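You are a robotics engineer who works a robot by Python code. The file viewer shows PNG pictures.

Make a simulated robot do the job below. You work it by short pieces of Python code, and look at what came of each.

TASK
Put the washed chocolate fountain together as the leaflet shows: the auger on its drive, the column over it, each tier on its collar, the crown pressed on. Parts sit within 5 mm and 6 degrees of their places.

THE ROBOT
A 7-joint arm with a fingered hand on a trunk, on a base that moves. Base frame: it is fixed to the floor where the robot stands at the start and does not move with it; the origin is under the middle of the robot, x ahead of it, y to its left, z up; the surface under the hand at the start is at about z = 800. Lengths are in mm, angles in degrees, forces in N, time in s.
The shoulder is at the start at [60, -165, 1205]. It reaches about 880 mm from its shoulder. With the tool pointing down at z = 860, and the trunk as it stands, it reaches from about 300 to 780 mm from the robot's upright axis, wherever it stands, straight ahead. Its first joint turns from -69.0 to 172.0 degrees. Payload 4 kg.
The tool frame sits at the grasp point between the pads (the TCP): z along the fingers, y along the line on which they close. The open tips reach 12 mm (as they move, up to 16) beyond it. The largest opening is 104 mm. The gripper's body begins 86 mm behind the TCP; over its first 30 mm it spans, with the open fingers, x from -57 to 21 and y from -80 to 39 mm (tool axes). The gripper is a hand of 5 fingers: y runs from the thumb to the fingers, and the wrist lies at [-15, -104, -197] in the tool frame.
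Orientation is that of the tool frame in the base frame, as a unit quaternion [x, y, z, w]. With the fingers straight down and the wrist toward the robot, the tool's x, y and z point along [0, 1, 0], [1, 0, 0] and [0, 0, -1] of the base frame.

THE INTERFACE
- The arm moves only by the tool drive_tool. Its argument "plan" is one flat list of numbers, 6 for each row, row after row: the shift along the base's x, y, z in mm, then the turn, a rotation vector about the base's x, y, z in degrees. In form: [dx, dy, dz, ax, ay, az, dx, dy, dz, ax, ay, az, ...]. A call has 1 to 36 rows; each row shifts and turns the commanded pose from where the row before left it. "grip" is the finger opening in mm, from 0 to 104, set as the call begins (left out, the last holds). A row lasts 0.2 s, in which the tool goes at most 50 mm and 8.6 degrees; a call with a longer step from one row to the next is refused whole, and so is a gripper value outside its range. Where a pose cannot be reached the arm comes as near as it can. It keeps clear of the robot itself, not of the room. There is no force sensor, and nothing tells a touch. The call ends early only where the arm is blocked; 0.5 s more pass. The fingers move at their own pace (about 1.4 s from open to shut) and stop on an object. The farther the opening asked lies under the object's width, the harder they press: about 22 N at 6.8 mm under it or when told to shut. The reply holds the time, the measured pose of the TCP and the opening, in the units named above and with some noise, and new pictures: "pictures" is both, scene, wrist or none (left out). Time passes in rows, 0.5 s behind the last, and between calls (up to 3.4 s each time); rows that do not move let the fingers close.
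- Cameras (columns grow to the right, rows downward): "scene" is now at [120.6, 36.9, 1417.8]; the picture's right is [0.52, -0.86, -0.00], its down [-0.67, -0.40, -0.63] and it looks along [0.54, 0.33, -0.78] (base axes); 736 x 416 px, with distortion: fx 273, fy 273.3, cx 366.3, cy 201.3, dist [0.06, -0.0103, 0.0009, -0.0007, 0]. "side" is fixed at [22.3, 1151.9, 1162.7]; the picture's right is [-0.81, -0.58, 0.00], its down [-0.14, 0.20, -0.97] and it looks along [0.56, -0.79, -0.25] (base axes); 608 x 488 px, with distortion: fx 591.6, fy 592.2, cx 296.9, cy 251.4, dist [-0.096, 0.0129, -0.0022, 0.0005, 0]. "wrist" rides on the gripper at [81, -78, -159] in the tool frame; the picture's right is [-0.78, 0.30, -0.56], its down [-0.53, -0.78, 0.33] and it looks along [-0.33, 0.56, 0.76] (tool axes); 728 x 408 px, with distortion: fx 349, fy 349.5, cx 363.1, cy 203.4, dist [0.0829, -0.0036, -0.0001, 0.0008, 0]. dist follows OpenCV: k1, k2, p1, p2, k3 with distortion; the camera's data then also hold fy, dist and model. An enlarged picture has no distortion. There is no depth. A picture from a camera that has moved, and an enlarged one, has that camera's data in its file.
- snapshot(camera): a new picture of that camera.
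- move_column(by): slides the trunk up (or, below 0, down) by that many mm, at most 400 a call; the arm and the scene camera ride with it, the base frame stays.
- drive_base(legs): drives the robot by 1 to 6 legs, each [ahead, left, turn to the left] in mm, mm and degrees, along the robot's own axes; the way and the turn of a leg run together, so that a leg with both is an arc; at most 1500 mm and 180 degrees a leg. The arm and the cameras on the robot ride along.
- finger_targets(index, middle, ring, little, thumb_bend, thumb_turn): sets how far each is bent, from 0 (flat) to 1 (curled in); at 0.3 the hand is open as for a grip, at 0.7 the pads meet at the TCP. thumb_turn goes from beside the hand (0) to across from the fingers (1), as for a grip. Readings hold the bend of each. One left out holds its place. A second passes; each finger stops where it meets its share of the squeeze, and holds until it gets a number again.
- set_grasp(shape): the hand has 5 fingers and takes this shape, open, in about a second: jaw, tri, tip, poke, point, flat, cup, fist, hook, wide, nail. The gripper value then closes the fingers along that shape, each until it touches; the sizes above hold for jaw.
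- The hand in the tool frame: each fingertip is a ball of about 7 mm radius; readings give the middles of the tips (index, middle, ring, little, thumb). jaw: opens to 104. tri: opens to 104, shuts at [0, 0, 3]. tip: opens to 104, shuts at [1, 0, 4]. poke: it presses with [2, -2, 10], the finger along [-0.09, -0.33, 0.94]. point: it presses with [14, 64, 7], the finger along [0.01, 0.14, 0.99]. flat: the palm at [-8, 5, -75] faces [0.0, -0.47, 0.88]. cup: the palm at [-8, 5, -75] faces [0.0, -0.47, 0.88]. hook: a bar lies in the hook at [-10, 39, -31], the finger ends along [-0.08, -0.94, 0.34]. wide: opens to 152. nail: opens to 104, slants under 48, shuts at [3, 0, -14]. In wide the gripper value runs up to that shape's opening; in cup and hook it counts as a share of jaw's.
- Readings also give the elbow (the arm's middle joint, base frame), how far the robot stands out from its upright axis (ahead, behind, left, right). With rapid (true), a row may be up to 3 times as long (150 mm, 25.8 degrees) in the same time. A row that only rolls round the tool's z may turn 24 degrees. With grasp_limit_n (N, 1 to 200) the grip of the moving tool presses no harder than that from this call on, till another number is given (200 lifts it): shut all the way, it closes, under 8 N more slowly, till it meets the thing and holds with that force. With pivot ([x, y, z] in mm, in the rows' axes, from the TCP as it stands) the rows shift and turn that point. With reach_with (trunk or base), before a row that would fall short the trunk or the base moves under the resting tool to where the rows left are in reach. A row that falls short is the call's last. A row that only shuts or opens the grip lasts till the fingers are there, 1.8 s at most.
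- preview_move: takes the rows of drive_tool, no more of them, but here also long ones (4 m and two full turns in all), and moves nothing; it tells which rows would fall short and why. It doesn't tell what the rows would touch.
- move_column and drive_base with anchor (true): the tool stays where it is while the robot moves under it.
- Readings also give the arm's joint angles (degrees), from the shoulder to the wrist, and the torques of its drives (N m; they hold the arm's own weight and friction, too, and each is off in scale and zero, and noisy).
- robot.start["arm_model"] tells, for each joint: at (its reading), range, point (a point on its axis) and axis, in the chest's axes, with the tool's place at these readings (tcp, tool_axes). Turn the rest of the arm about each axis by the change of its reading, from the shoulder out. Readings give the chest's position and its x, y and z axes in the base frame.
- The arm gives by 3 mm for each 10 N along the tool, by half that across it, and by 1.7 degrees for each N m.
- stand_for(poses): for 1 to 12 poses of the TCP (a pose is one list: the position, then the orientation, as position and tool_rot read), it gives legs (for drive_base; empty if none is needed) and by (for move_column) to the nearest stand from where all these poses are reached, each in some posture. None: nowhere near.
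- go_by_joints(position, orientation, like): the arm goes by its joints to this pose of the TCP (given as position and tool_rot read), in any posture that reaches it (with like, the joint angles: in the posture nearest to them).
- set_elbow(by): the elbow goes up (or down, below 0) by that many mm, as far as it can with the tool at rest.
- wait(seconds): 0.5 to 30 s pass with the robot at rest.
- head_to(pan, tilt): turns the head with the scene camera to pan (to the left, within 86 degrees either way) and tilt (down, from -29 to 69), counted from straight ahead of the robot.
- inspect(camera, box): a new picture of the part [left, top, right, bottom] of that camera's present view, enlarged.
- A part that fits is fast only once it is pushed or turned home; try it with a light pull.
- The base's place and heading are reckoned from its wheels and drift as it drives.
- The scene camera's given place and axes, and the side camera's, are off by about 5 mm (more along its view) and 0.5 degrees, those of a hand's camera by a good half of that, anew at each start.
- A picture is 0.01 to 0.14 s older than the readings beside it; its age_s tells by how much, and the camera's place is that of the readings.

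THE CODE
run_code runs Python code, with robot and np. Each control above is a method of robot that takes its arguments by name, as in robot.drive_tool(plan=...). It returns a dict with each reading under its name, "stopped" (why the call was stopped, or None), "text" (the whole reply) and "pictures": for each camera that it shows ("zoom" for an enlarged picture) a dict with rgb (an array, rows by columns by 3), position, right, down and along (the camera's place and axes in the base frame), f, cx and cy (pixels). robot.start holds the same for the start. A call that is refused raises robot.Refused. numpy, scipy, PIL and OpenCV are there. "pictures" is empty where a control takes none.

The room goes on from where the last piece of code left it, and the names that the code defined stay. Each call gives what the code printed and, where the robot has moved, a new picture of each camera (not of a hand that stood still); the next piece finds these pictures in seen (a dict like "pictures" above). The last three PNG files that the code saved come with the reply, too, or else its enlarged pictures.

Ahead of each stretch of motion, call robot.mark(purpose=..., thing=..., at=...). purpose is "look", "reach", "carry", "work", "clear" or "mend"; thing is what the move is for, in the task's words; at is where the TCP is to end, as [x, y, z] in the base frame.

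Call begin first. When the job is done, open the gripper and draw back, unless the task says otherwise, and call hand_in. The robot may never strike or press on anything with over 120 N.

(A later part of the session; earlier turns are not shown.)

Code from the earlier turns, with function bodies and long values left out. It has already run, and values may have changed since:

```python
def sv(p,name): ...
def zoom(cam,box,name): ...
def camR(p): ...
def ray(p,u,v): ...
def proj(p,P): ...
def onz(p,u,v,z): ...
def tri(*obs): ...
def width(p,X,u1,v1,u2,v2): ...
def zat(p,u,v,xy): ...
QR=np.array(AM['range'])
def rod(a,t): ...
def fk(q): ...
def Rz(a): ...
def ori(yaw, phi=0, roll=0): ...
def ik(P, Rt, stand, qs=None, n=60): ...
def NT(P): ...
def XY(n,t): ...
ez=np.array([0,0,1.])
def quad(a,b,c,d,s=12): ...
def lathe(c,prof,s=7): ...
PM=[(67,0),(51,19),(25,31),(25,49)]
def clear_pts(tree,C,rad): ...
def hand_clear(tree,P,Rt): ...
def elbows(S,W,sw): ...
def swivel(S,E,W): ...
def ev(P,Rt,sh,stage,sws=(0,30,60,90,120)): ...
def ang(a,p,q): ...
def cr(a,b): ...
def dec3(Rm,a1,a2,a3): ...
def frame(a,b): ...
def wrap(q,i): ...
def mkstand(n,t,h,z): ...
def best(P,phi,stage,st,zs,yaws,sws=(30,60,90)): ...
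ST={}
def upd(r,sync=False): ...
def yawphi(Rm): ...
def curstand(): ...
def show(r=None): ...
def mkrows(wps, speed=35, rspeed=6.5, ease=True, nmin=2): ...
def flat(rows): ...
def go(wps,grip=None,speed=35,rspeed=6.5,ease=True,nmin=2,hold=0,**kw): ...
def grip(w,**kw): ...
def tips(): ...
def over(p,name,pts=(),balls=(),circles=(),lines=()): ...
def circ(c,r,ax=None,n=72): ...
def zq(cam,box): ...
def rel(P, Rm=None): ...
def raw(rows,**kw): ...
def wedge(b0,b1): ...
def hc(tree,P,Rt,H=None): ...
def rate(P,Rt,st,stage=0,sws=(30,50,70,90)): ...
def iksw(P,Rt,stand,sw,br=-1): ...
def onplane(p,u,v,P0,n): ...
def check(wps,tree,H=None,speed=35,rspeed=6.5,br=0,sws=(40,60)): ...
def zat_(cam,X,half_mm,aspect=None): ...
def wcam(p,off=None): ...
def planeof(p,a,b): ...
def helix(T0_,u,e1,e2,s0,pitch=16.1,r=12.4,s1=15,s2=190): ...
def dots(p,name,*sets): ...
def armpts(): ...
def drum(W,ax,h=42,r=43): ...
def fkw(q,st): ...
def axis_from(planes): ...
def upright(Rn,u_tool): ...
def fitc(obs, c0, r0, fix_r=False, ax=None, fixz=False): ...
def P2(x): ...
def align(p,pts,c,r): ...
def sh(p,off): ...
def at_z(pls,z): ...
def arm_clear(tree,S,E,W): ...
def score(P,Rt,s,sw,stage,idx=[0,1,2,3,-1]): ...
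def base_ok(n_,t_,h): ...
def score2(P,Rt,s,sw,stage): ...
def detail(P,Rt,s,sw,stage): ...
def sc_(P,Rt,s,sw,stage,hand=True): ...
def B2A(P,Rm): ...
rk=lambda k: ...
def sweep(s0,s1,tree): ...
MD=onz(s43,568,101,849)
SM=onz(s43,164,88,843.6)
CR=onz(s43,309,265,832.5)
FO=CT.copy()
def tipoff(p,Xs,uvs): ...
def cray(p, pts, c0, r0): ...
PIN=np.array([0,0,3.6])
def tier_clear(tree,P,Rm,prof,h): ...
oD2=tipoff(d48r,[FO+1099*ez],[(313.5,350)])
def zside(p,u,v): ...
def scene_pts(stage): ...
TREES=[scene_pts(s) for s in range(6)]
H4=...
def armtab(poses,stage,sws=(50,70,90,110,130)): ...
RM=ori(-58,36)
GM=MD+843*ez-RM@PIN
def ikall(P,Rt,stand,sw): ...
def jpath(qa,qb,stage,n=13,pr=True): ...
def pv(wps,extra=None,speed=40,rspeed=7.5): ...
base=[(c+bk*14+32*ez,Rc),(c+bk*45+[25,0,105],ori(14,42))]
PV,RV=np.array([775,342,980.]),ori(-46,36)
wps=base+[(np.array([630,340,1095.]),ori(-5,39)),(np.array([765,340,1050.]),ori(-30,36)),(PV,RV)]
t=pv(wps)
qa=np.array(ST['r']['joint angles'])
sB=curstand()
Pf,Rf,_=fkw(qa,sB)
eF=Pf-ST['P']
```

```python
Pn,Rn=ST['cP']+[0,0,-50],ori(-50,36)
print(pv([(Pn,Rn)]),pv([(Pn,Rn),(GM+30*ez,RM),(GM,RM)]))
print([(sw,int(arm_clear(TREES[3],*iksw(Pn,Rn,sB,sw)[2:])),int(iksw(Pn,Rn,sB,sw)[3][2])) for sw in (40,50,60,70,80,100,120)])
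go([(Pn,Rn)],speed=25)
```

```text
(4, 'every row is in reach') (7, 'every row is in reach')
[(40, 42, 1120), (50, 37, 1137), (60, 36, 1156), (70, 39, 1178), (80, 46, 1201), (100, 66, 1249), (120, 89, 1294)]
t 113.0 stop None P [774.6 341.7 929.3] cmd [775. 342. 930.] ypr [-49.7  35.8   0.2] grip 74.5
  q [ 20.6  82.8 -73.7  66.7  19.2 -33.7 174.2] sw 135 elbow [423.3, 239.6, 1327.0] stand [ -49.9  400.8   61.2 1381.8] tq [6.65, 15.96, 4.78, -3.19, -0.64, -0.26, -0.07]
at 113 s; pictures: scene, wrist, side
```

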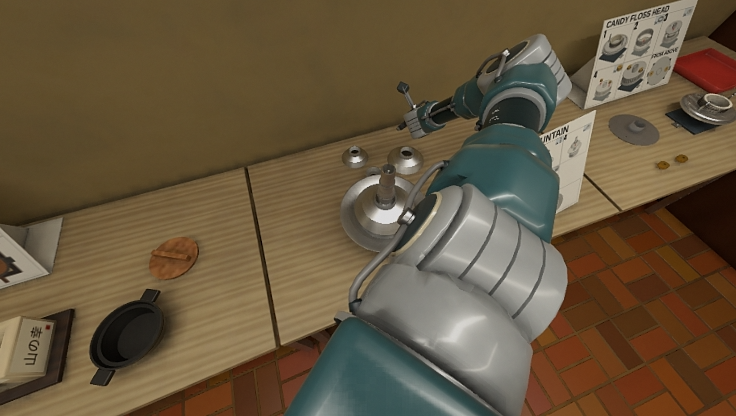

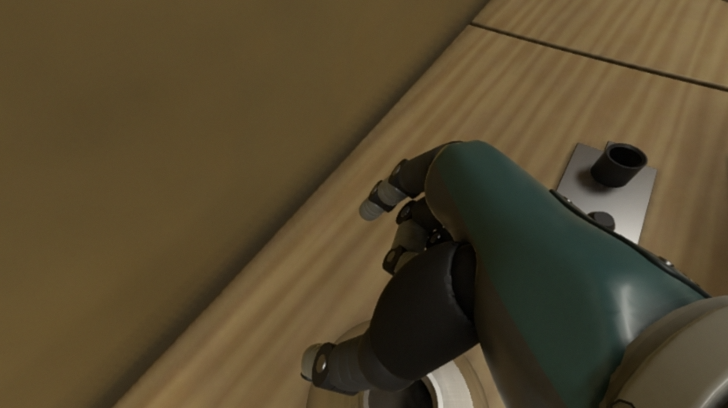

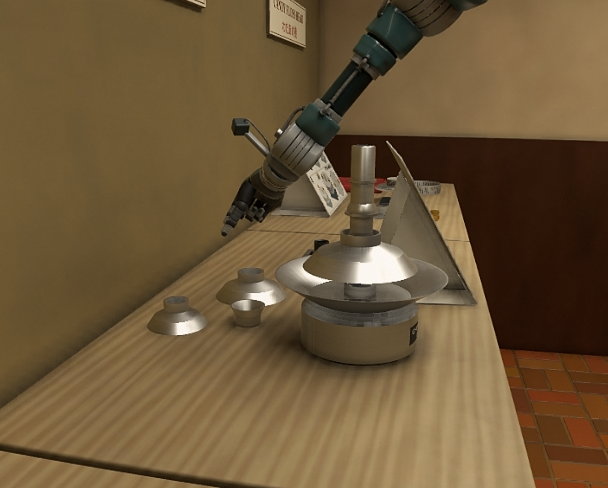

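```python
RM=ori(-56,36);GM=MD+843*ez-RM@PIN
wps=[(GM+[12,0,48],ori(-55,36)),(GM+28*ez,RM)]
print(pv(wps,[[0,0,-28,0,0,0]]));armtab(mkrows(wps,25)[1]+[(GM,RM)],3,(90,105,120,135))
go(wps,speed=25,hold=1);print(ST['r']['fingertips'])
T=tips()
w53=wcam(zq('wrist',[240,160,520,408]));s53=zat_('scene',MD+860*ez,60);d53=sh(zat_('side',MD+865*ez,55),oD2)
for p,nm in ((w53,'a.png'),(s53,'b.png'),(d53,'c.png')): over(p,nm,circles=[(MD+849*ez,25)],balls=T[[0,4]])
```

```text
(5, 'every row is in reach')
[768.8 341.7 927. ] hand 121   52/ 36   68/ 23   85/ 10  100/  3
[757.1 341.2 919.9] hand 108   46/ 33   62/ 20   78/  8   93/  2
[741.2 340.7 906.9] hand  90   38/ 29   53/ 17   68/  4   83/  0
[727.3 340.5 891.7] hand  75   31/ 26   44/ 13   59/  1   74/  0
[720.1 340.5 880.1] hand  62   28/ 24   38/ 12   54/  0   67/ -1
[717.1 340.5 873.9] hand  56   27/ 23   36/ 11   51/  0   60/ -2
[717.1 340.5 845.9] hand  36   26/ 20   29/  9   40/ -2   40/ -1
t 114.5 stop None P [717.5 341.1 873.4] cmd [717.1 340.5 873.9] ypr [-55.9  35.7  -0.1] grip 74.5
  q [-13.4  72.1 -31.8  71.5  10.5 -46.9 173. ] sw 121 elbow [390.2, 215.2, 1267.4] stand [ -50.4  400.6   61.2 1382. ] tq [4.94, 15.88, 6.12, -1.31, -0.78, -0.21, -0.1]
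[[-0.2, 44.8, 3.4], [-8.6, -3.8, -47.3], [-24.6, -6.1, -55.2], [-35.6, -8.4, -61.0], [0.2, -46.5, 3.0]]
at 115 s; pictures: scene, wrist, side, a.png, b.png, c.png
```

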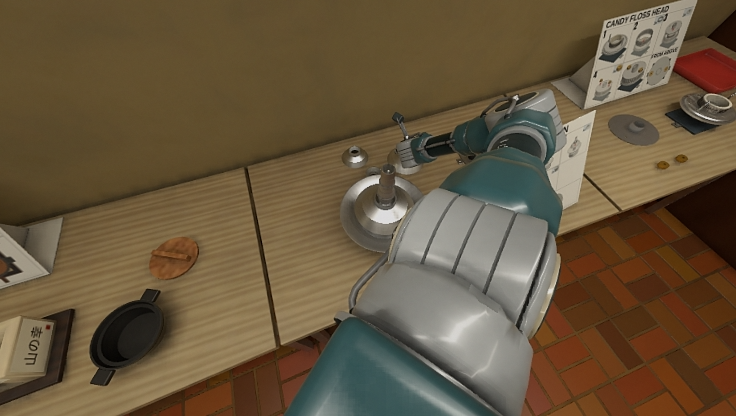

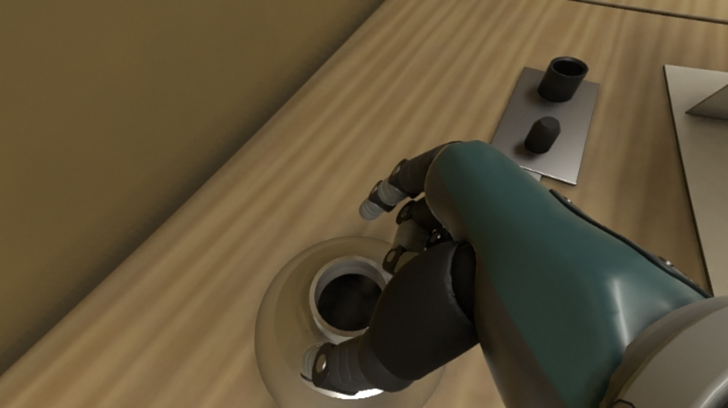

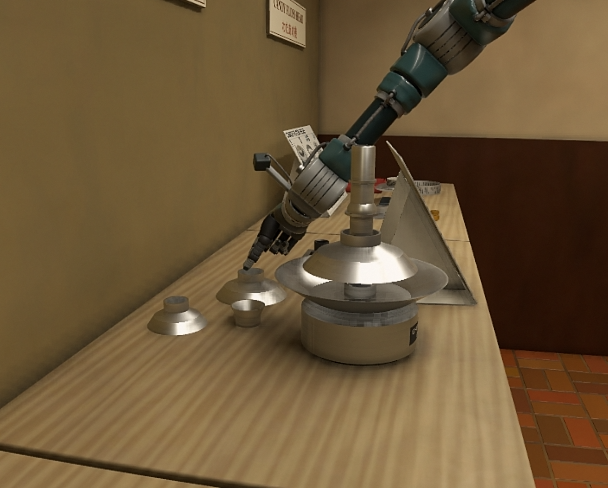

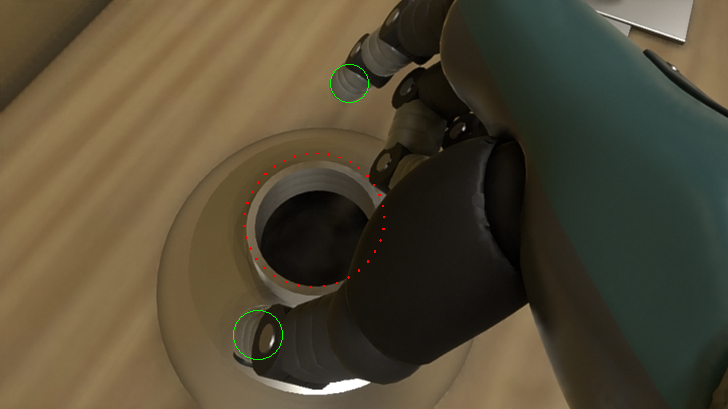

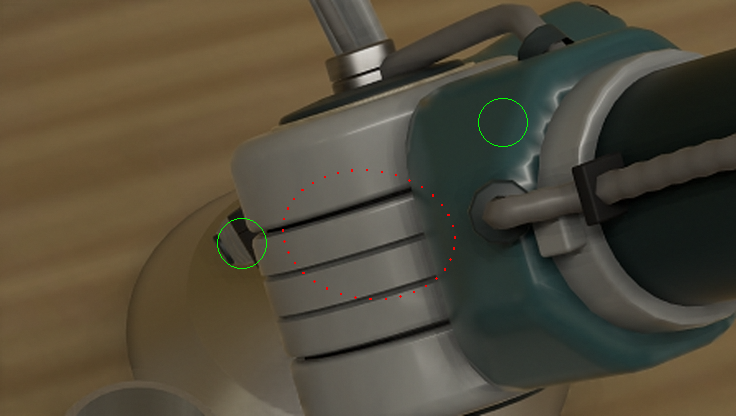

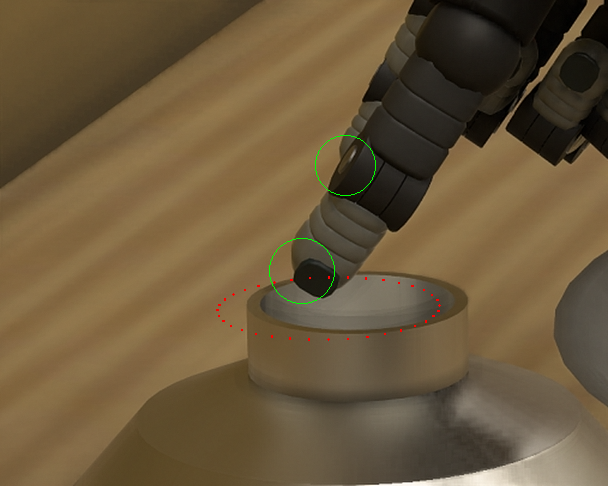

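```python
o2=tipoff(d53,T[[4]],[(325,256)]);b=sh(d53,o2);c0=MD+849*ez
rw=cray(w53,[(246,228),(258,188),(285,166),(320,161),(355,170),(378,192),(256,268),(290,292),(315,295)],c0,25)
rd=cray(b,[(247,302),(468,299),(358,332),(400,273),(290,326),(430,323),(275,283),(445,283)],c0,25)
NK,e=tri(rw,rd);print(P2(NK),e,'scene said',MD)
print(P2(onz(*rw,849)))
```

```text
r 25.41 rms 1.0
   r 24.75 rms 0.8
[716.57 342.56 847.86] [0.2, 0.2] scene said [718.8 341.7   0. ]
[716.38 342.94 849.  ]
at 115 s; pictures: none, as the robot has not moved
```

```python
GM=NK-7*ez-RM@PIN
print(pv([rel(GM)]))
go([rel(GM)],speed=14,grip=66)
grip(0)
T=tips();print('pinch',T[[0,4]]-NK)
w54=wcam(zq('wrist',[240,160,520,408]));sv(w54,'a.png')
ok=(35<ST['r']['grip_width']<48) and (-11<(T[[0,4]]-NK)[:,2].mean()<-4)
if ok:
    robot.mark(purpose='carry',thing='middle tier',at=[436,418,1022])
    raw([[0,0,d,0,0,0] for d in (3,6,6,0,0)])
    w55=wcam(zq('wrist',[240,160,520,408]));sv(w55,'b.png')
d55=sh(zat_('side',MD+850*ez,70),oD2+o2);over(d55,'c.png',balls=tips()[[0,4]])
```

```text
(2, 'every row is in reach')
t 116.1 stop None P [714.5 340.2 844.3] cmd [714.4 340.8 844.3] ypr [-56.1  35.6   0.1] grip 68.0
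  q [-14.6  62.6 -21.3  65.4   4.6 -45.4 164.8] sw 108 elbow [366.5, 213.6, 1218.0] stand [ -50.3  399.9   61.2 1383.3] tq [4.19, 15.44, 5.53, 0.44, -0.78, -0.04, -0.06]
t 117.6 stop None P [714.3 340.3 844.3] cmd [714.4 340.8 844.3] ypr [-55.8  35.6   0.1] grip 42.2
  q [-14.7  62.6 -21.3  65.5   4.5 -45.5 165. ] sw 108 elbow [367.3, 208.7, 1220.7] stand [ -50.1  399.9   61.2 1383.3] tq [4.03, 14.9, 5.57, -0.12, -0.84, -0.12, -0.07]
  tips [[0.4, 26.5, 4.0], [-9.1, -3.9, -50.3], [-25.0, -6.7, -57.7], [-36.2, -8.6, -64.1], [-0.1, -32.0, 2.7]] [0.55, 0.95, 0.97, 0.98, 0.53, 1.0]
pinch [[ 14.8 -22.7  -6.6]
 [-19.   25.   -5.7]]
t 119.2 stop None P [714.6 341.2 857.9] cmd [714.4 340.8 859.3] ypr [-55.8  35.6   0. ] grip 39.1
  q [-18.7  62.8 -15.1  68.8   5.2 -47.1 162.1] sw 106 elbow [365.3, 202.9, 1223.5] stand [ -50.6  400.3   61.2 1382.2] tq [3.66, 15.92, 6.6, 0.86, -0.88, -0.16, -0.06]
  tips [[1.4, 27.3, 4.0], [-9.1, -3.4, -58.3], [0.5, -29.6, 2.9]]
at 119 s; pictures: scene, wrist, side, a.png, b.png, c.png
```

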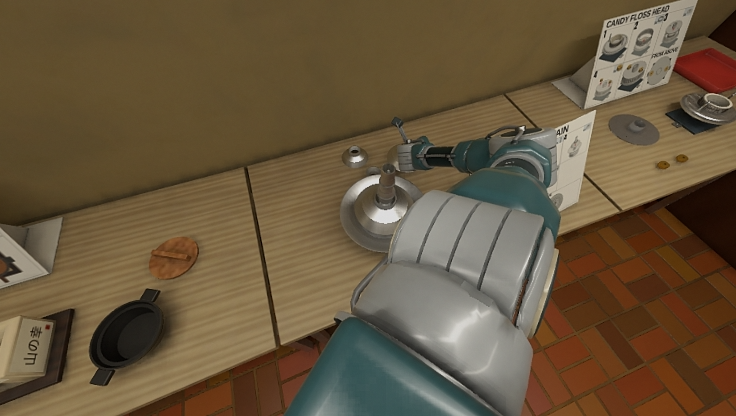

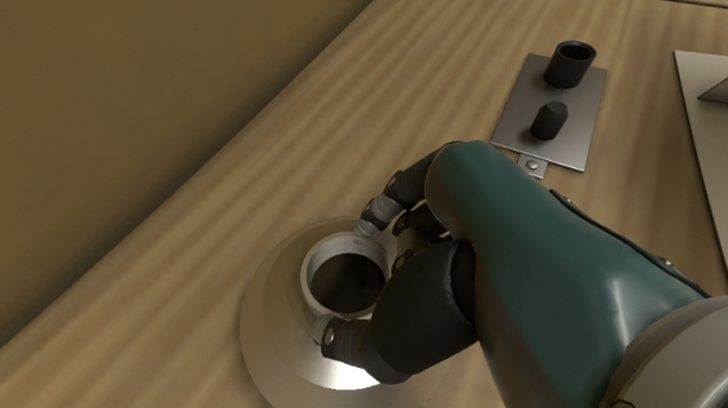

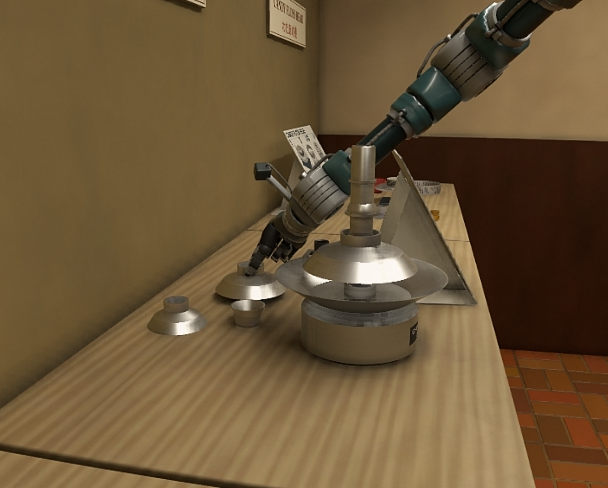

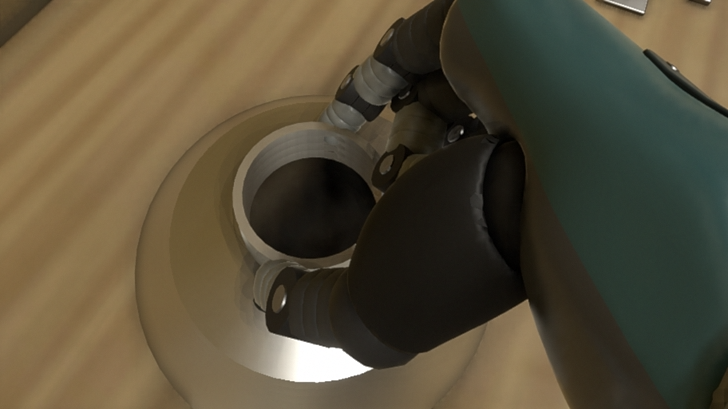

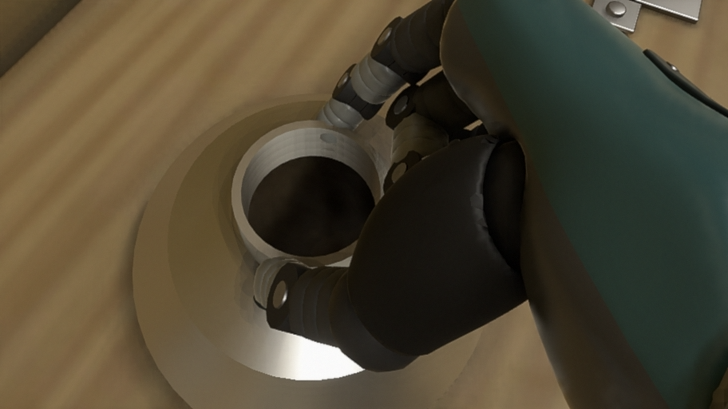

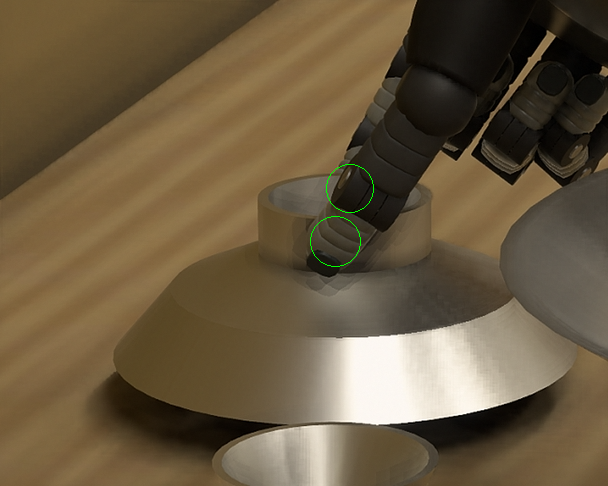

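```python
sB=curstand()
def det2(P,Rt,s,sw,stage):
    r=iksw(P,Rt,s,sw,0)
    if r is None:return '     -     '
    m=np.minimum(r[0]-QR[:,0],QR[:,1]-r[0])
    return 'a%3d j%d:%3d'%(arm_clear(TREES[stage],*r[2:]),m.argmin()+1,m.min())
for nm,P,phi,stg in [('SM',SM+839*ez,0,4),('SM',SM+839*ez,20,4),('CR',CR+820*ez,0,5)]:
    print(nm,phi)
    for y in (-30,-15,0,15,30,45,60,75,90,105,120): print('  %4d'%y,'hand %3d'%hc(TREES[stg],P,ori(y,phi),H4).min(),' | '.join(det2(P,ori(y,phi),sB,sw,stg) for sw in (70,90,110,130,150,170)))
```

```text
SM 0
   -30 hand  71 a  0 j4: 32 | a 15 j4: 32 | a 32 j4: 32 | a 49 j4: 32 | a 64 j3: 12 | a 76 j3: -9
   -15 hand  58 a-16 j4: 40 | a  6 j4: 40 | a 29 j4: 40 | a 49 j3: 38 | a 65 j3: 11 | a 78 j3:-11
     0 hand  46 a-15 j4: 44 | a  8 j4: 44 | a 31 j4: 44 | a 49 j3: 40 | a 62 j3: 12 | a 72 j3:-11
    15 hand  36 a -6 j4: 43 | a 15 j4: 43 | a 35 j4: 43 | a 50 j4: 43 | a 61 j3: 14 | a 68 j3: -9
    30 hand  30 a  3 j4: 39 | a 22 j4: 39 | a 39 j4: 39 | a 53 j4: 39 | a 61 j3: 18 | a 66 j3: -6
    45 hand  30 a 10 j4: 30 | a 25 j4: 30 | a 38 j4: 30 | a 48 j4: 30 | a 54 j3: 24 | a 58 j3:  0
    60 hand  35      -      |      -      |      -      |      -      |      -      |      -     
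    75 hand  45      -      |      -      |      -      |      -      |      -      |      -     
    90 hand  57      -      |      -      |      -      |      -      |      -      |      -     
   105 hand  70      -      |      -      |      -      |      -      |      -      |      -     
   120 hand  83      -      |      -      |      -      |      -      |      -      |      -     
SM 20
   -30 hand  55 a-25 j4: 49 | a -4 j4: 49 | a 15 j7: 40 | a 33 j7: 27 | a 47 j3: 12 | a 57 j3:-11
   -15 hand  53 a -6 j4: 49 | a  7 j4: 49 | a 22 j4: 49 | a 36 j7: 34 | a 45 j7: 12 | a 51 j3: -9
     0 hand  42 a  8 j4: 45 | a 22 j4: 45 | a 34 j4: 45 | a 43 j4: 45 | a 50 j5:  0 | a 53 j3: -5
    15 hand  33 a 13 j4: 34 | a 26 j4: 34 | a 38 j5: 33 | a 46 j7: 34 | a 51 j3: 27 | a 52 j3:  1
    30 hand  30      -      |      -      |      -      |      -      |      -      |      -     
    45 hand  30      -      |      -      |      -      |      -      |      -      |      -     
    60 hand  35      -      |      -      |      -      |      -      |      -      |      -     
    75 hand  44      -      |      -      |      -      |      -      |      -      |      -     
    90 hand  56      -      |      -      |      -      |      -      |      -      |      -     
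   105 hand  69      -      |      -      |      -      |      -      |      -      |      -     
   120 hand  82      -      |      -      |      -      |      -      |      -      |      -     
CR 0
   -30 hand   4 a-33 j6: 46 | a-20 j6: 49 | a -7 j7: 49 | a  8 j7: 38 | a 19 j3:  7 | a 21 j3:-16
   -15 hand   2 a-33 j6: 55 | a-19 j6: 58 | a -7 j7: 59 | a -2 j7: 44 | a  2 j3:  8 | a  5 j3:-16
     0 hand  -2 a-29 j1: 54 | a-18 j1: 57 | a-12 j4: 69 | a -7 j7: 51 | a -3 j3: 11 | a -3 j3:-15
    15 hand   2 a-15 j1: 51 | a -9 j1: 52 | a -4 j1: 62 | a  0 j7: 59 | a  1 j3: 16 | a  1 j3:-14
    30 hand  12 a  2 j1: 50 | a  9 j1: 50 | a 14 j1: 58 | a 15 j7: 66 | a 15 j7: 21 | a 15 j3:-11
    45 hand  -5 a 23 j1: 52 | a 32 j1: 51 | a 35 j1: 57 | a 35 j7: 34 | a 35 j3: 28 | a 35 j3: -7
    60 hand  -9 a 34 j1: 55 | a 36 j1: 55 | a 52 j7: 54 | a 59 j4: 56 | a 59 j3: 33 | a 59 j3: -1
    75 hand   2 a 37 j4: 46 | a 42 j4: 46 | a 58 j4: 46 | a 78 j4: 46 | a 80 j3: 37 | a 75 j3:  4
    90 hand  26 a 52 j4: 33 | a 57 j4: 33 | a 69 j4: 33 | a 72 j4: 33 | a 71 j4: 33 | a 67 j3: 10
   105 hand  49      -      |      -      |      -      |      -      |      -      |      -     
   120 hand  44      -      |      -      |      -      |      -      |      -      |      -
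at 119 s; pictures: none, as the robot has not moved
```

```python
RF=ori(25,35.6);TOP=FO+1158*ez-RF@PIN+RF@np.array([0,1.5,0])
c=ST['cP'].copy()
wps=[(c+[8,0,120],ori(-48,35.6)),(np.array([660,365,1125.]),ori(-18,35.6)),(np.array([530,405,1166.]),ori(12,35.6)),(TOP,RF)]
rows,poses=mkrows(wps,28,6.5);print(len(rows),[int(tier_clear(TREES[3],P,Rm,PM,42)) for P,Rm in poses])
armtab(poses[::2],3,(70,90,110,130))
print(robot.preview_move(plan=flat(np.vstack([rows,[0,0,-142,0,0,0]])))['text'][:150])
```

```text
21 [50, 52, 64, 83, 106, 113, 121, 132, 144, 159, 153, 134, 109, 83, 58, 35, 21, 20, 28, 41, 45]
[716.  340.8 868.4] hand  52   31/ 38   26/ 22   38/  7   55/ -3
[721.  340.8 914.3] hand  74   32/ 41   40/ 28   56/ 11   73/ -1
[722.4 340.8 969.8] hand  86   51/ 34   66/ 24   84/ 13   86/ -3
[ 715.7  343.5 1024.5] hand 110   82/ 27  101/ 12  110/ 11  110/  6
[ 696.   351.4 1075.7] hand 141  120/ 19  137/ 20  141/ 30  141/ 12
[ 666.   362.8 1119.7] hand 159  156/ 13  170/ 20  170/ 25  170/ 21
[ 623.3  378.  1145.4] hand 125  180/ 10  188/ 16  188/ 20  188/ 21
[ 572.7  394.2 1161.1] hand  87  198/  7  201/ 12  201/ 15  201/ 16
[ 519.2  407.1 1166. ] hand  60  206/  4  207/  7  207/ 11  207/ 13
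[ 464.4  416.  1164.2] hand  54  211/  3  211/  3  211/  7  211/  9
[ 437.1  419.1 1160.9] hand  58  211/  3  211/  0  211/  4  211/  8
every row is in reach
fingertips at the last pose, as now bent (base frame): [[460.0, 433.0, 1015.0], [451.0, 381.0, 1060.0], [457.0, 364.0, 1056.0],
at 119 s; pictures: scene, wrist, side
```

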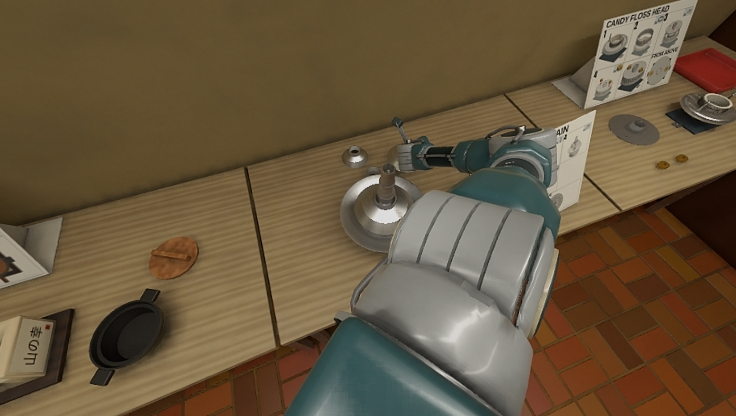

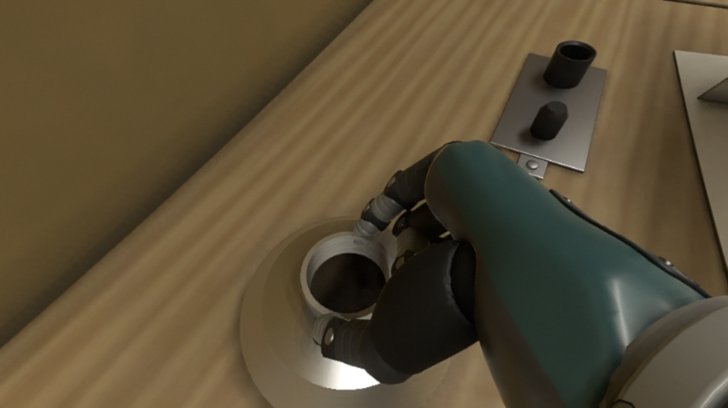

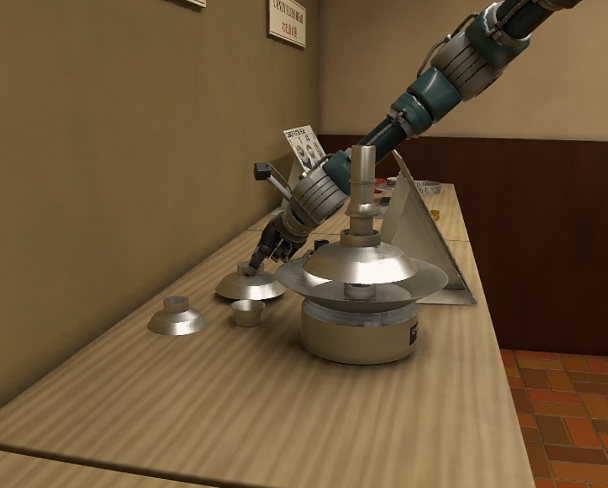

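```python
go(wps,speed=28,rspeed=6.5,hold=1);print(ST['r']['fingertips'])
T=tips()
w56=wcam(zq('wrist',[240,160,520,408]));d56=sh(zat_('side',FO+1135*ez,70),oD2);s56=zat_('scene',FO+1135*ez,70);sv(w56,'a.png');over(d56,'b.png',circles=[(FO+1099*ez,16)]);sv(s56,'c.png')
```

```text
t 124.5 stop None P [ 436.9  418.6 1159.1] cmd [ 437.1  419.1 1160.9] ypr [24.8 35.8  0.1] grip 38.8
  q [-47.7  24.   74.1 132.   83.  -72.1  25.1] sw 54 elbow [147.9, 105.0, 1176.1] stand [ -53.   399.2   61.2 1381.5] tq [-3.03, 6.81, 6.52, 2.9, 0.26, 1.26, -0.11]
[[-0.1, 25.8, 4.2], [-9.1, -3.4, -58.3], [-25.2, -4.0, -64.6], [-37.1, -5.0, -69.6], [2.2, -30.5, 3.6]]
at 124 s; pictures: scene, wrist, side, a.png, b.png, c.png
```

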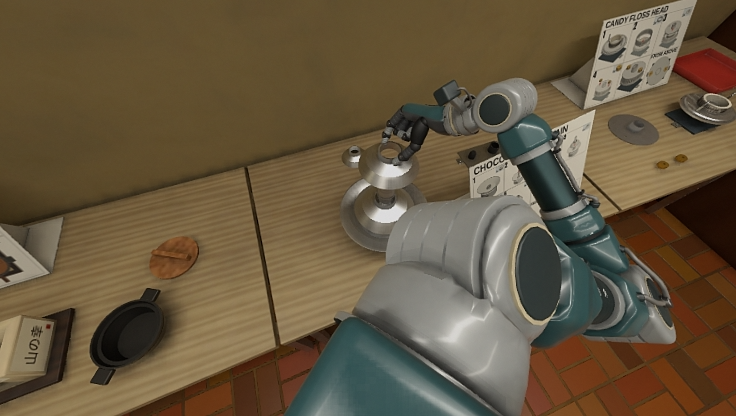

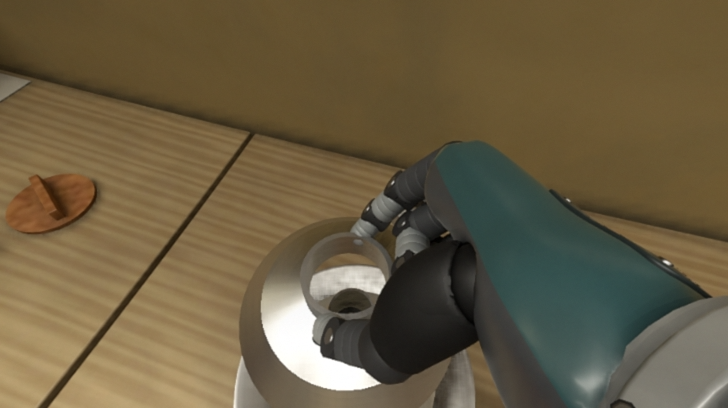

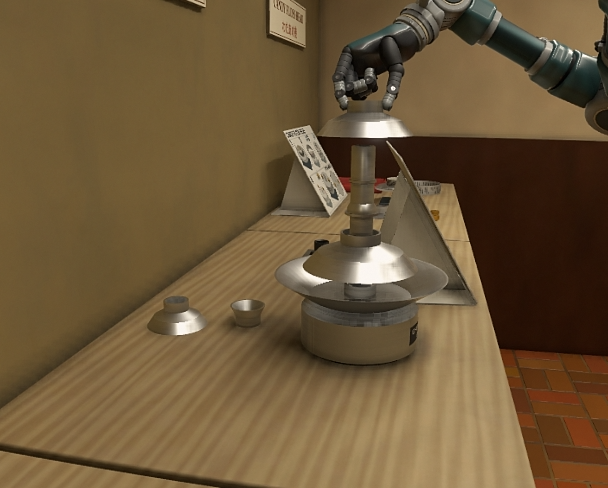

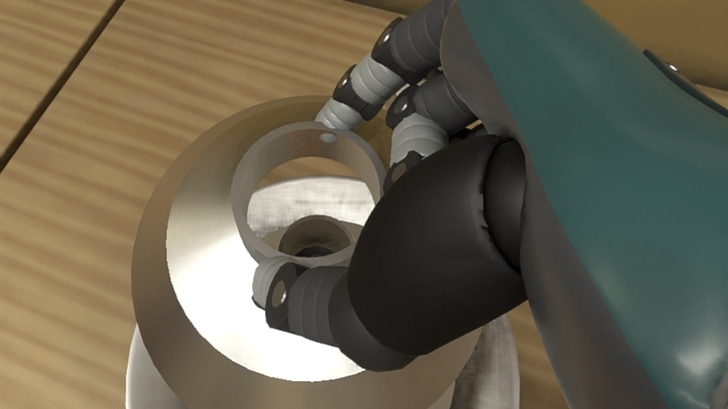

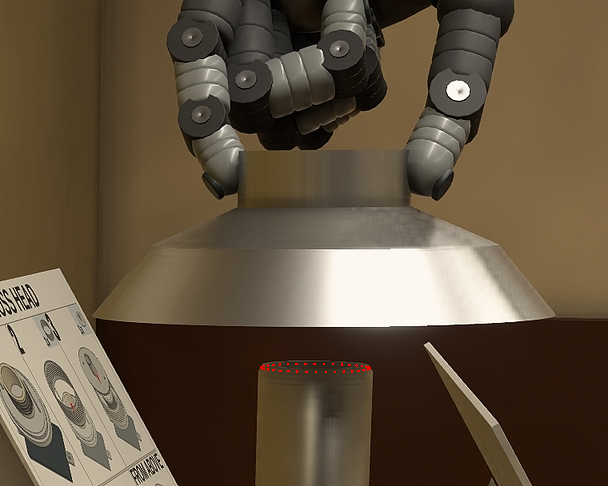

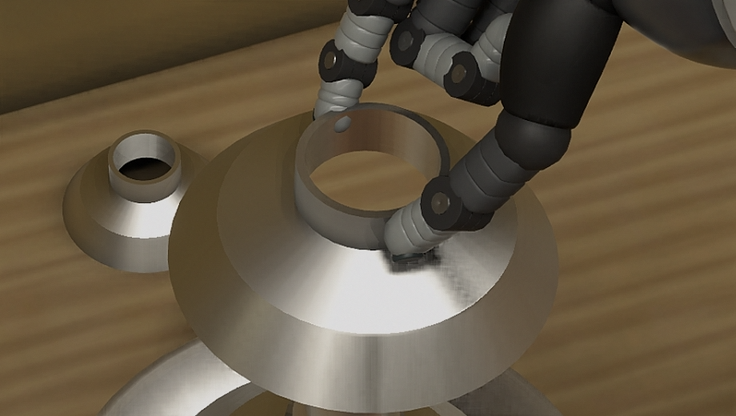

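```python
rs=cray(s56,[(296,158),(315,120),(372,103),(430,122),(451,160),(305,190),(340,212),(375,217)],FO+1163*ez,25)
X,e=tri(rs,(d56,324.5,150));print('neck-col',P2(X-FO),e,'neck in tool',P2(ST['R'].T@(X-ST['P'])))
e=-(X-FO)*[1,1,0];c=ST['cP'].copy();dz=1076-X[2]
go([(c+e-30*ez,ST['cR']),(c+e+dz*ez,ST['cR'])],speed=18,hold=1);print(ST['r']['fingertips'])
w57=wcam(zq('wrist',[240,160,520,408]));d57=sh(zat_('side',FO+1070*ez,55),oD2);s57=zat_('scene',FO+1080*ez,45);sv(w57,'a.png');sv(d57,'b.png');sv(s57,'c.png')
```

```text
r 25.01 rms 1.1
neck-col [  -1.27    0.4  1161.11] [0.1, 0.1] neck in tool [ 3.88 -2.14  0.32]
t 126.3 stop None P [ 437.8  419.1 1074.2] cmd [ 438.3  418.7 1075.8] ypr [24.9 35.7 -0.1] grip 38.8
  q [-45.1  17.1  62.6 125.9  76.8 -65.   13.7] sw 55 elbow [114.2, 126.9, 1149.6] stand [ -53.2  399.2   61.2 1381.5] tq [-3.64, 5.51, 6.18, 4.98, 0.31, 1.21, -0.1]
[[-0.1, 25.8, 4.2], [-9.1, -3.4, -58.3], [-25.2, -4.0, -64.6], [-37.1, -5.0, -69.6], [2.2, -30.5, 3.6]]
at 126 s; pictures: scene, wrist, side, a.png, b.png, c.png
```

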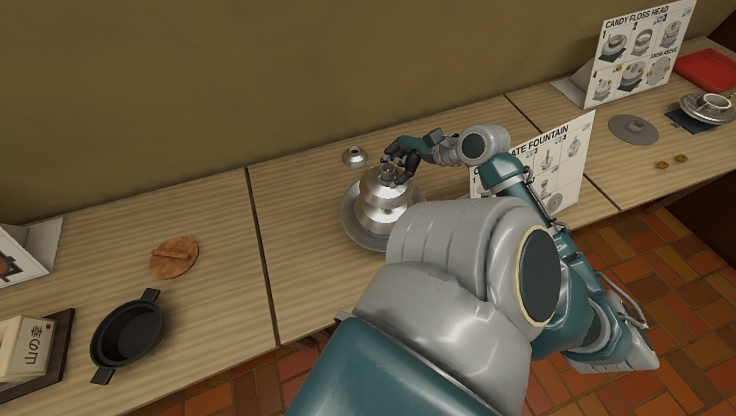

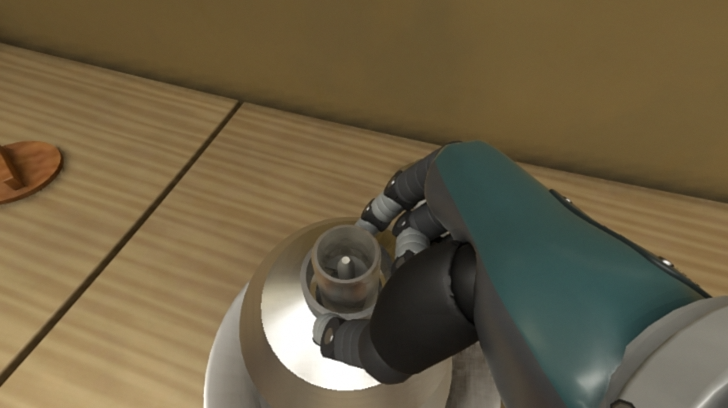

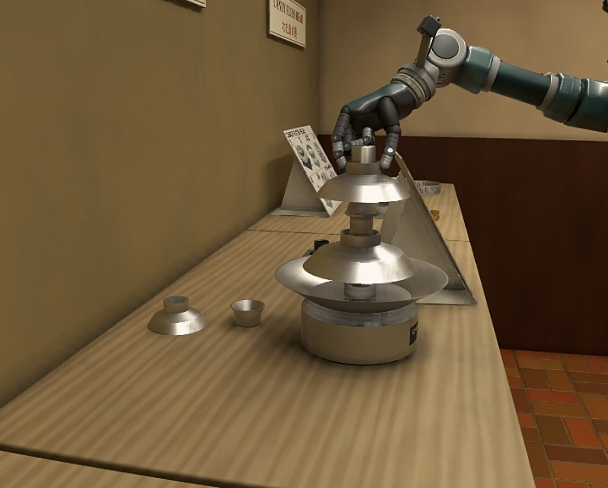

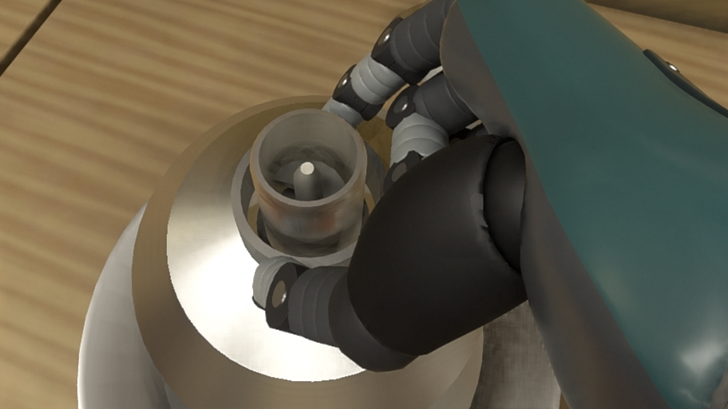

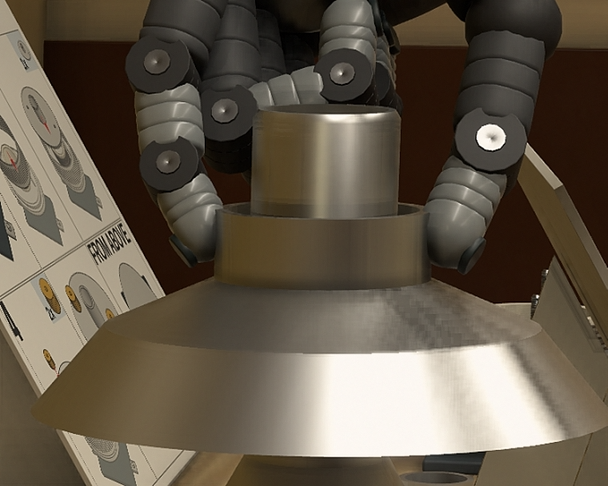

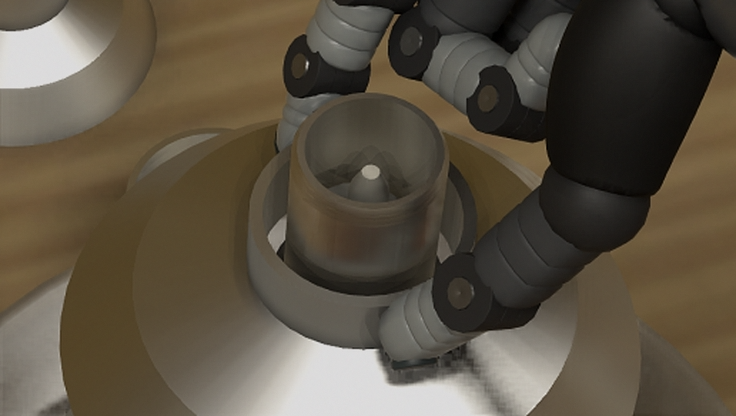

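```python
c=ST['cP'].copy()
go([(c+[-0.2,-0.2,-52.5],ST['cR'])],speed=7,hold=1);print(ST['r']['fingertips'])
w58=wcam(zq('wrist',[240,160,520,408]));d58=sh(zat_('side',FO+1025*ez,70),oD2);s58=zat_('scene',FO+1045*ez,60);sv(w58,'a.png');over(d58,'b.png',circles=[(FO+1025*ez,25)]);sv(s58,'c.png')
```

```text
t 128.8 stop None P [ 438.1  419.1 1023. ] cmd [ 438.1  418.5 1023.3] ypr [24.9 35.7 -0.1] grip 38.8
  q [-43.2  13.9  57.2 120.2  74.9 -60.7   6.2] sw 54 elbow [101.1, 142.6, 1135.1] stand [ -53.5  399.3   61.2 1381.6] tq [-3.86, 5.01, 5.7, 5.36, 0.37, 0.93, -0.13]
[[1.9, 26.1, 4.2], [-9.1, -3.4, -58.3], [-25.2, -4.0, -64.6], [-37.1, -5.0, -69.6], [-0.1, -31.5, 3.5]]
at 129 s; pictures: scene, wrist, side, a.png, b.png, c.png
```

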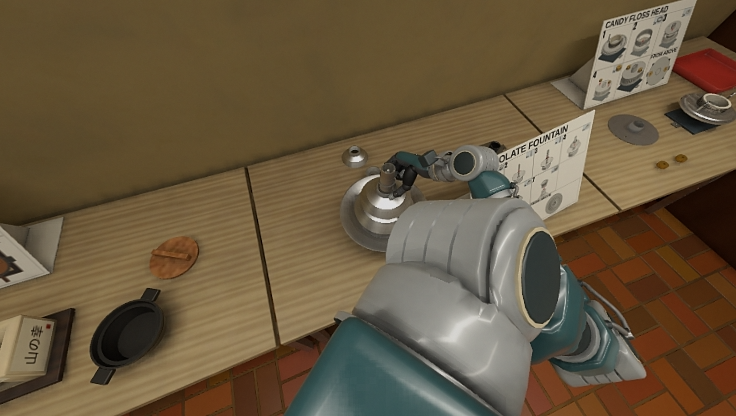

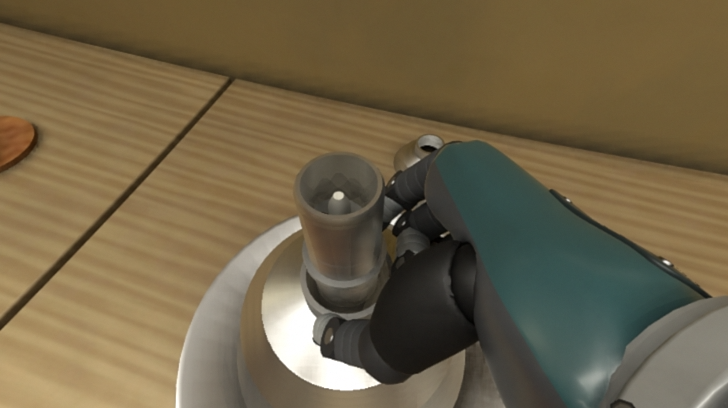

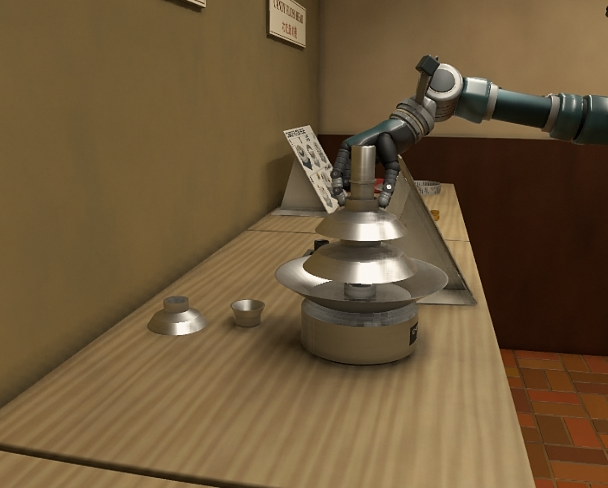

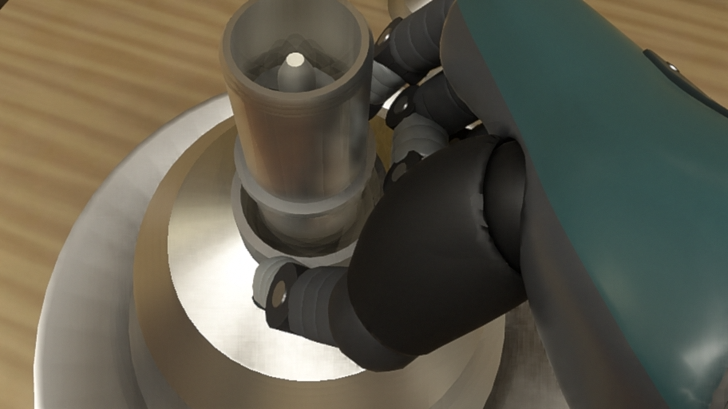

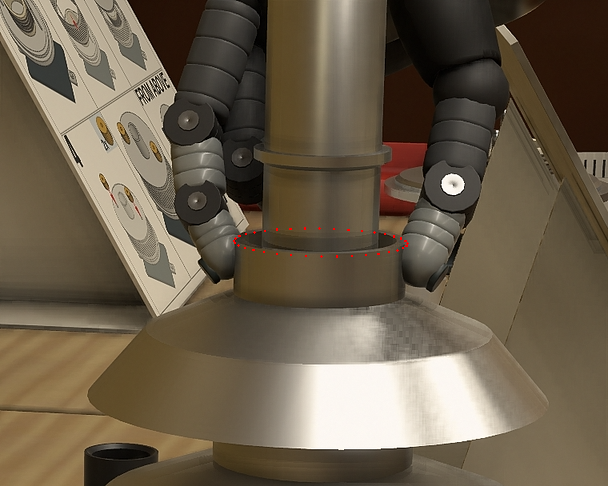

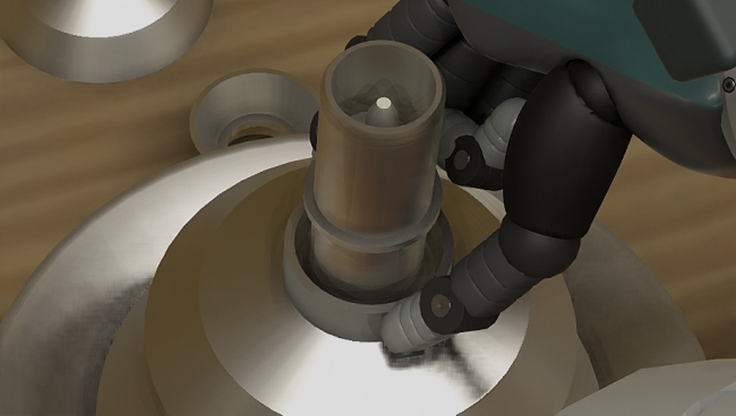

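```python
robot.mark(purpose='clear',thing='middle tier',at=[450,385,1130])
grip(70)
d59=sh(zat_('side',FO+1025*ez,70),oD2);over(d59,'a.png',circles=[(FO+1025*ez,25)])
sB=curstand()
c=ST['cP'].copy();Rc=ST['cR'];bk=-Rc[:,2]*[1,1,0];bk/=np.linalg.norm(bk)
RS=ori(20,0);SMH=SM+1050*ez
wps=[(c+bk*14+30*ez,Rc),(c+bk*35+[15,0,100],ori(24,32)),(np.array([580,440,1140.]),ori(22,16)),(SMH,RS)]
print(pv(wps));rows,poses=mkrows(wps,40,7.5);armtab(poses,4,(40,60,80,100,120,140))
for sw in (60,80,100,120,135,150):
    A,q4,B,E=ikall(SMH,RS,sB,sw);print('   ',sw,A[0].round(),round(q4),B[0].round(),E.round())
```

```text
t 130.6 stop None P [ 437.7  418.9 1022.8] cmd [ 438.1  418.5 1023.3] ypr [24.9 35.7 -0.1] grip 70.6
  q [-43.2  13.9  57.2 120.3  74.9 -60.8   6.3] sw 54 elbow [101.1, 142.6, 1135.1] stand [ -53.5  399.3   61.2 1381.5] tq [-3.1, 6.05, 6.09, 4.94, 0.34, 0.99, -0.18]
  tips [[-0.1, 42.3, 3.8], [-8.5, -3.8, -47.3], [-25.0, -6.9, -56.4], [-37.3, -8.7, -62.7], [-0.1, -44.2, 2.7]] [0.43, 0.93, 0.95, 0.97, 0.43, 1.0]
(13, 'every row is in reach')
[ 440.1  413.1 1035.1] hand  10   97/ 23   97/ 18   97/  3   97/  5   97/ 16   97/ 23
[ 445.4  403.9 1059. ] hand  22  114/ 22  114/ 17  114/  1  114/  4  114/ 14  114/ 22
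[ 454.1  393.  1095.7] hand  28  147/ 20  147/ 15  147/ -1  147/  3  147/ 11  147/ 17
[ 474.5  387.7 1126.2] hand  34  172/ 20  179/ 14  179/  0  179/  5  179/ 10  179/ 13
[ 509.9  402.2 1134.3] hand  35  167/ 22  188/ 16  196/  7  196/ 12  196/ 15  196/ 16
[ 544.5  420.4 1138.4] hand  52  153/ 26  185/ 19  195/ 15  195/ 20  195/ 21  195/ 19
[ 578.9  439.4 1140. ] hand  80  136/ 29  174/ 24  196/ 23  196/ 27  196/ 27  196/ 22
[ 612.8  458.4 1135.1] hand 112  122/ 30  161/ 31  196/ 30  196/ 34  196/ 32  196/ 25
[ 644.3  477.2 1121.3] hand 142  109/ 31  146/ 40  190/ 19  193/ 41  193/ 38  193/ 29
[ 672.8  495.3 1101.2] hand 169   94/ 35  132/ 45  176/ 31  190/ 39  190/ 43  190/ 32
[ 698.3  512.7 1077. ] hand 181   75/ 39  121/ 47  161/ 52  179/ 29  179/ 47  179/ 34
[ 713.8  524.  1059.3] hand 183   63/ 42  108/ 49  149/ 59  160/ 62  160/ 19  160/ 23
[ 721.2  529.6 1050. ] hand 182   57/ 43  101/ 51  143/ 60  151/ 63  151/  6  151/ 17
    60 [ 6. 60.  8.] 77 [ 41. -64.  29.] [ 395.  262. 1220.]
    80 [ 6. 72. -8.] 77 [ 51. -55.  39.] [ 414.  243. 1280.]
    100 [ 35.  83. -52.] 77 [ 60. -44.  49.] [ 431.  246. 1344.]
    120 [ 121.   80. -153.] 77 [ 68. -33.  58.] [ 441.  272. 1404.]
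    135 [ 131.   71. -175.] 77 [ 73. -24.  65.] [ 444.  303. 1442.]
    150 [130.  62. 174.] 77 [ 78. -14.  72.] [ 443.  343. 1471.]
at 131 s; pictures: scene, wrist, side, a.png
```

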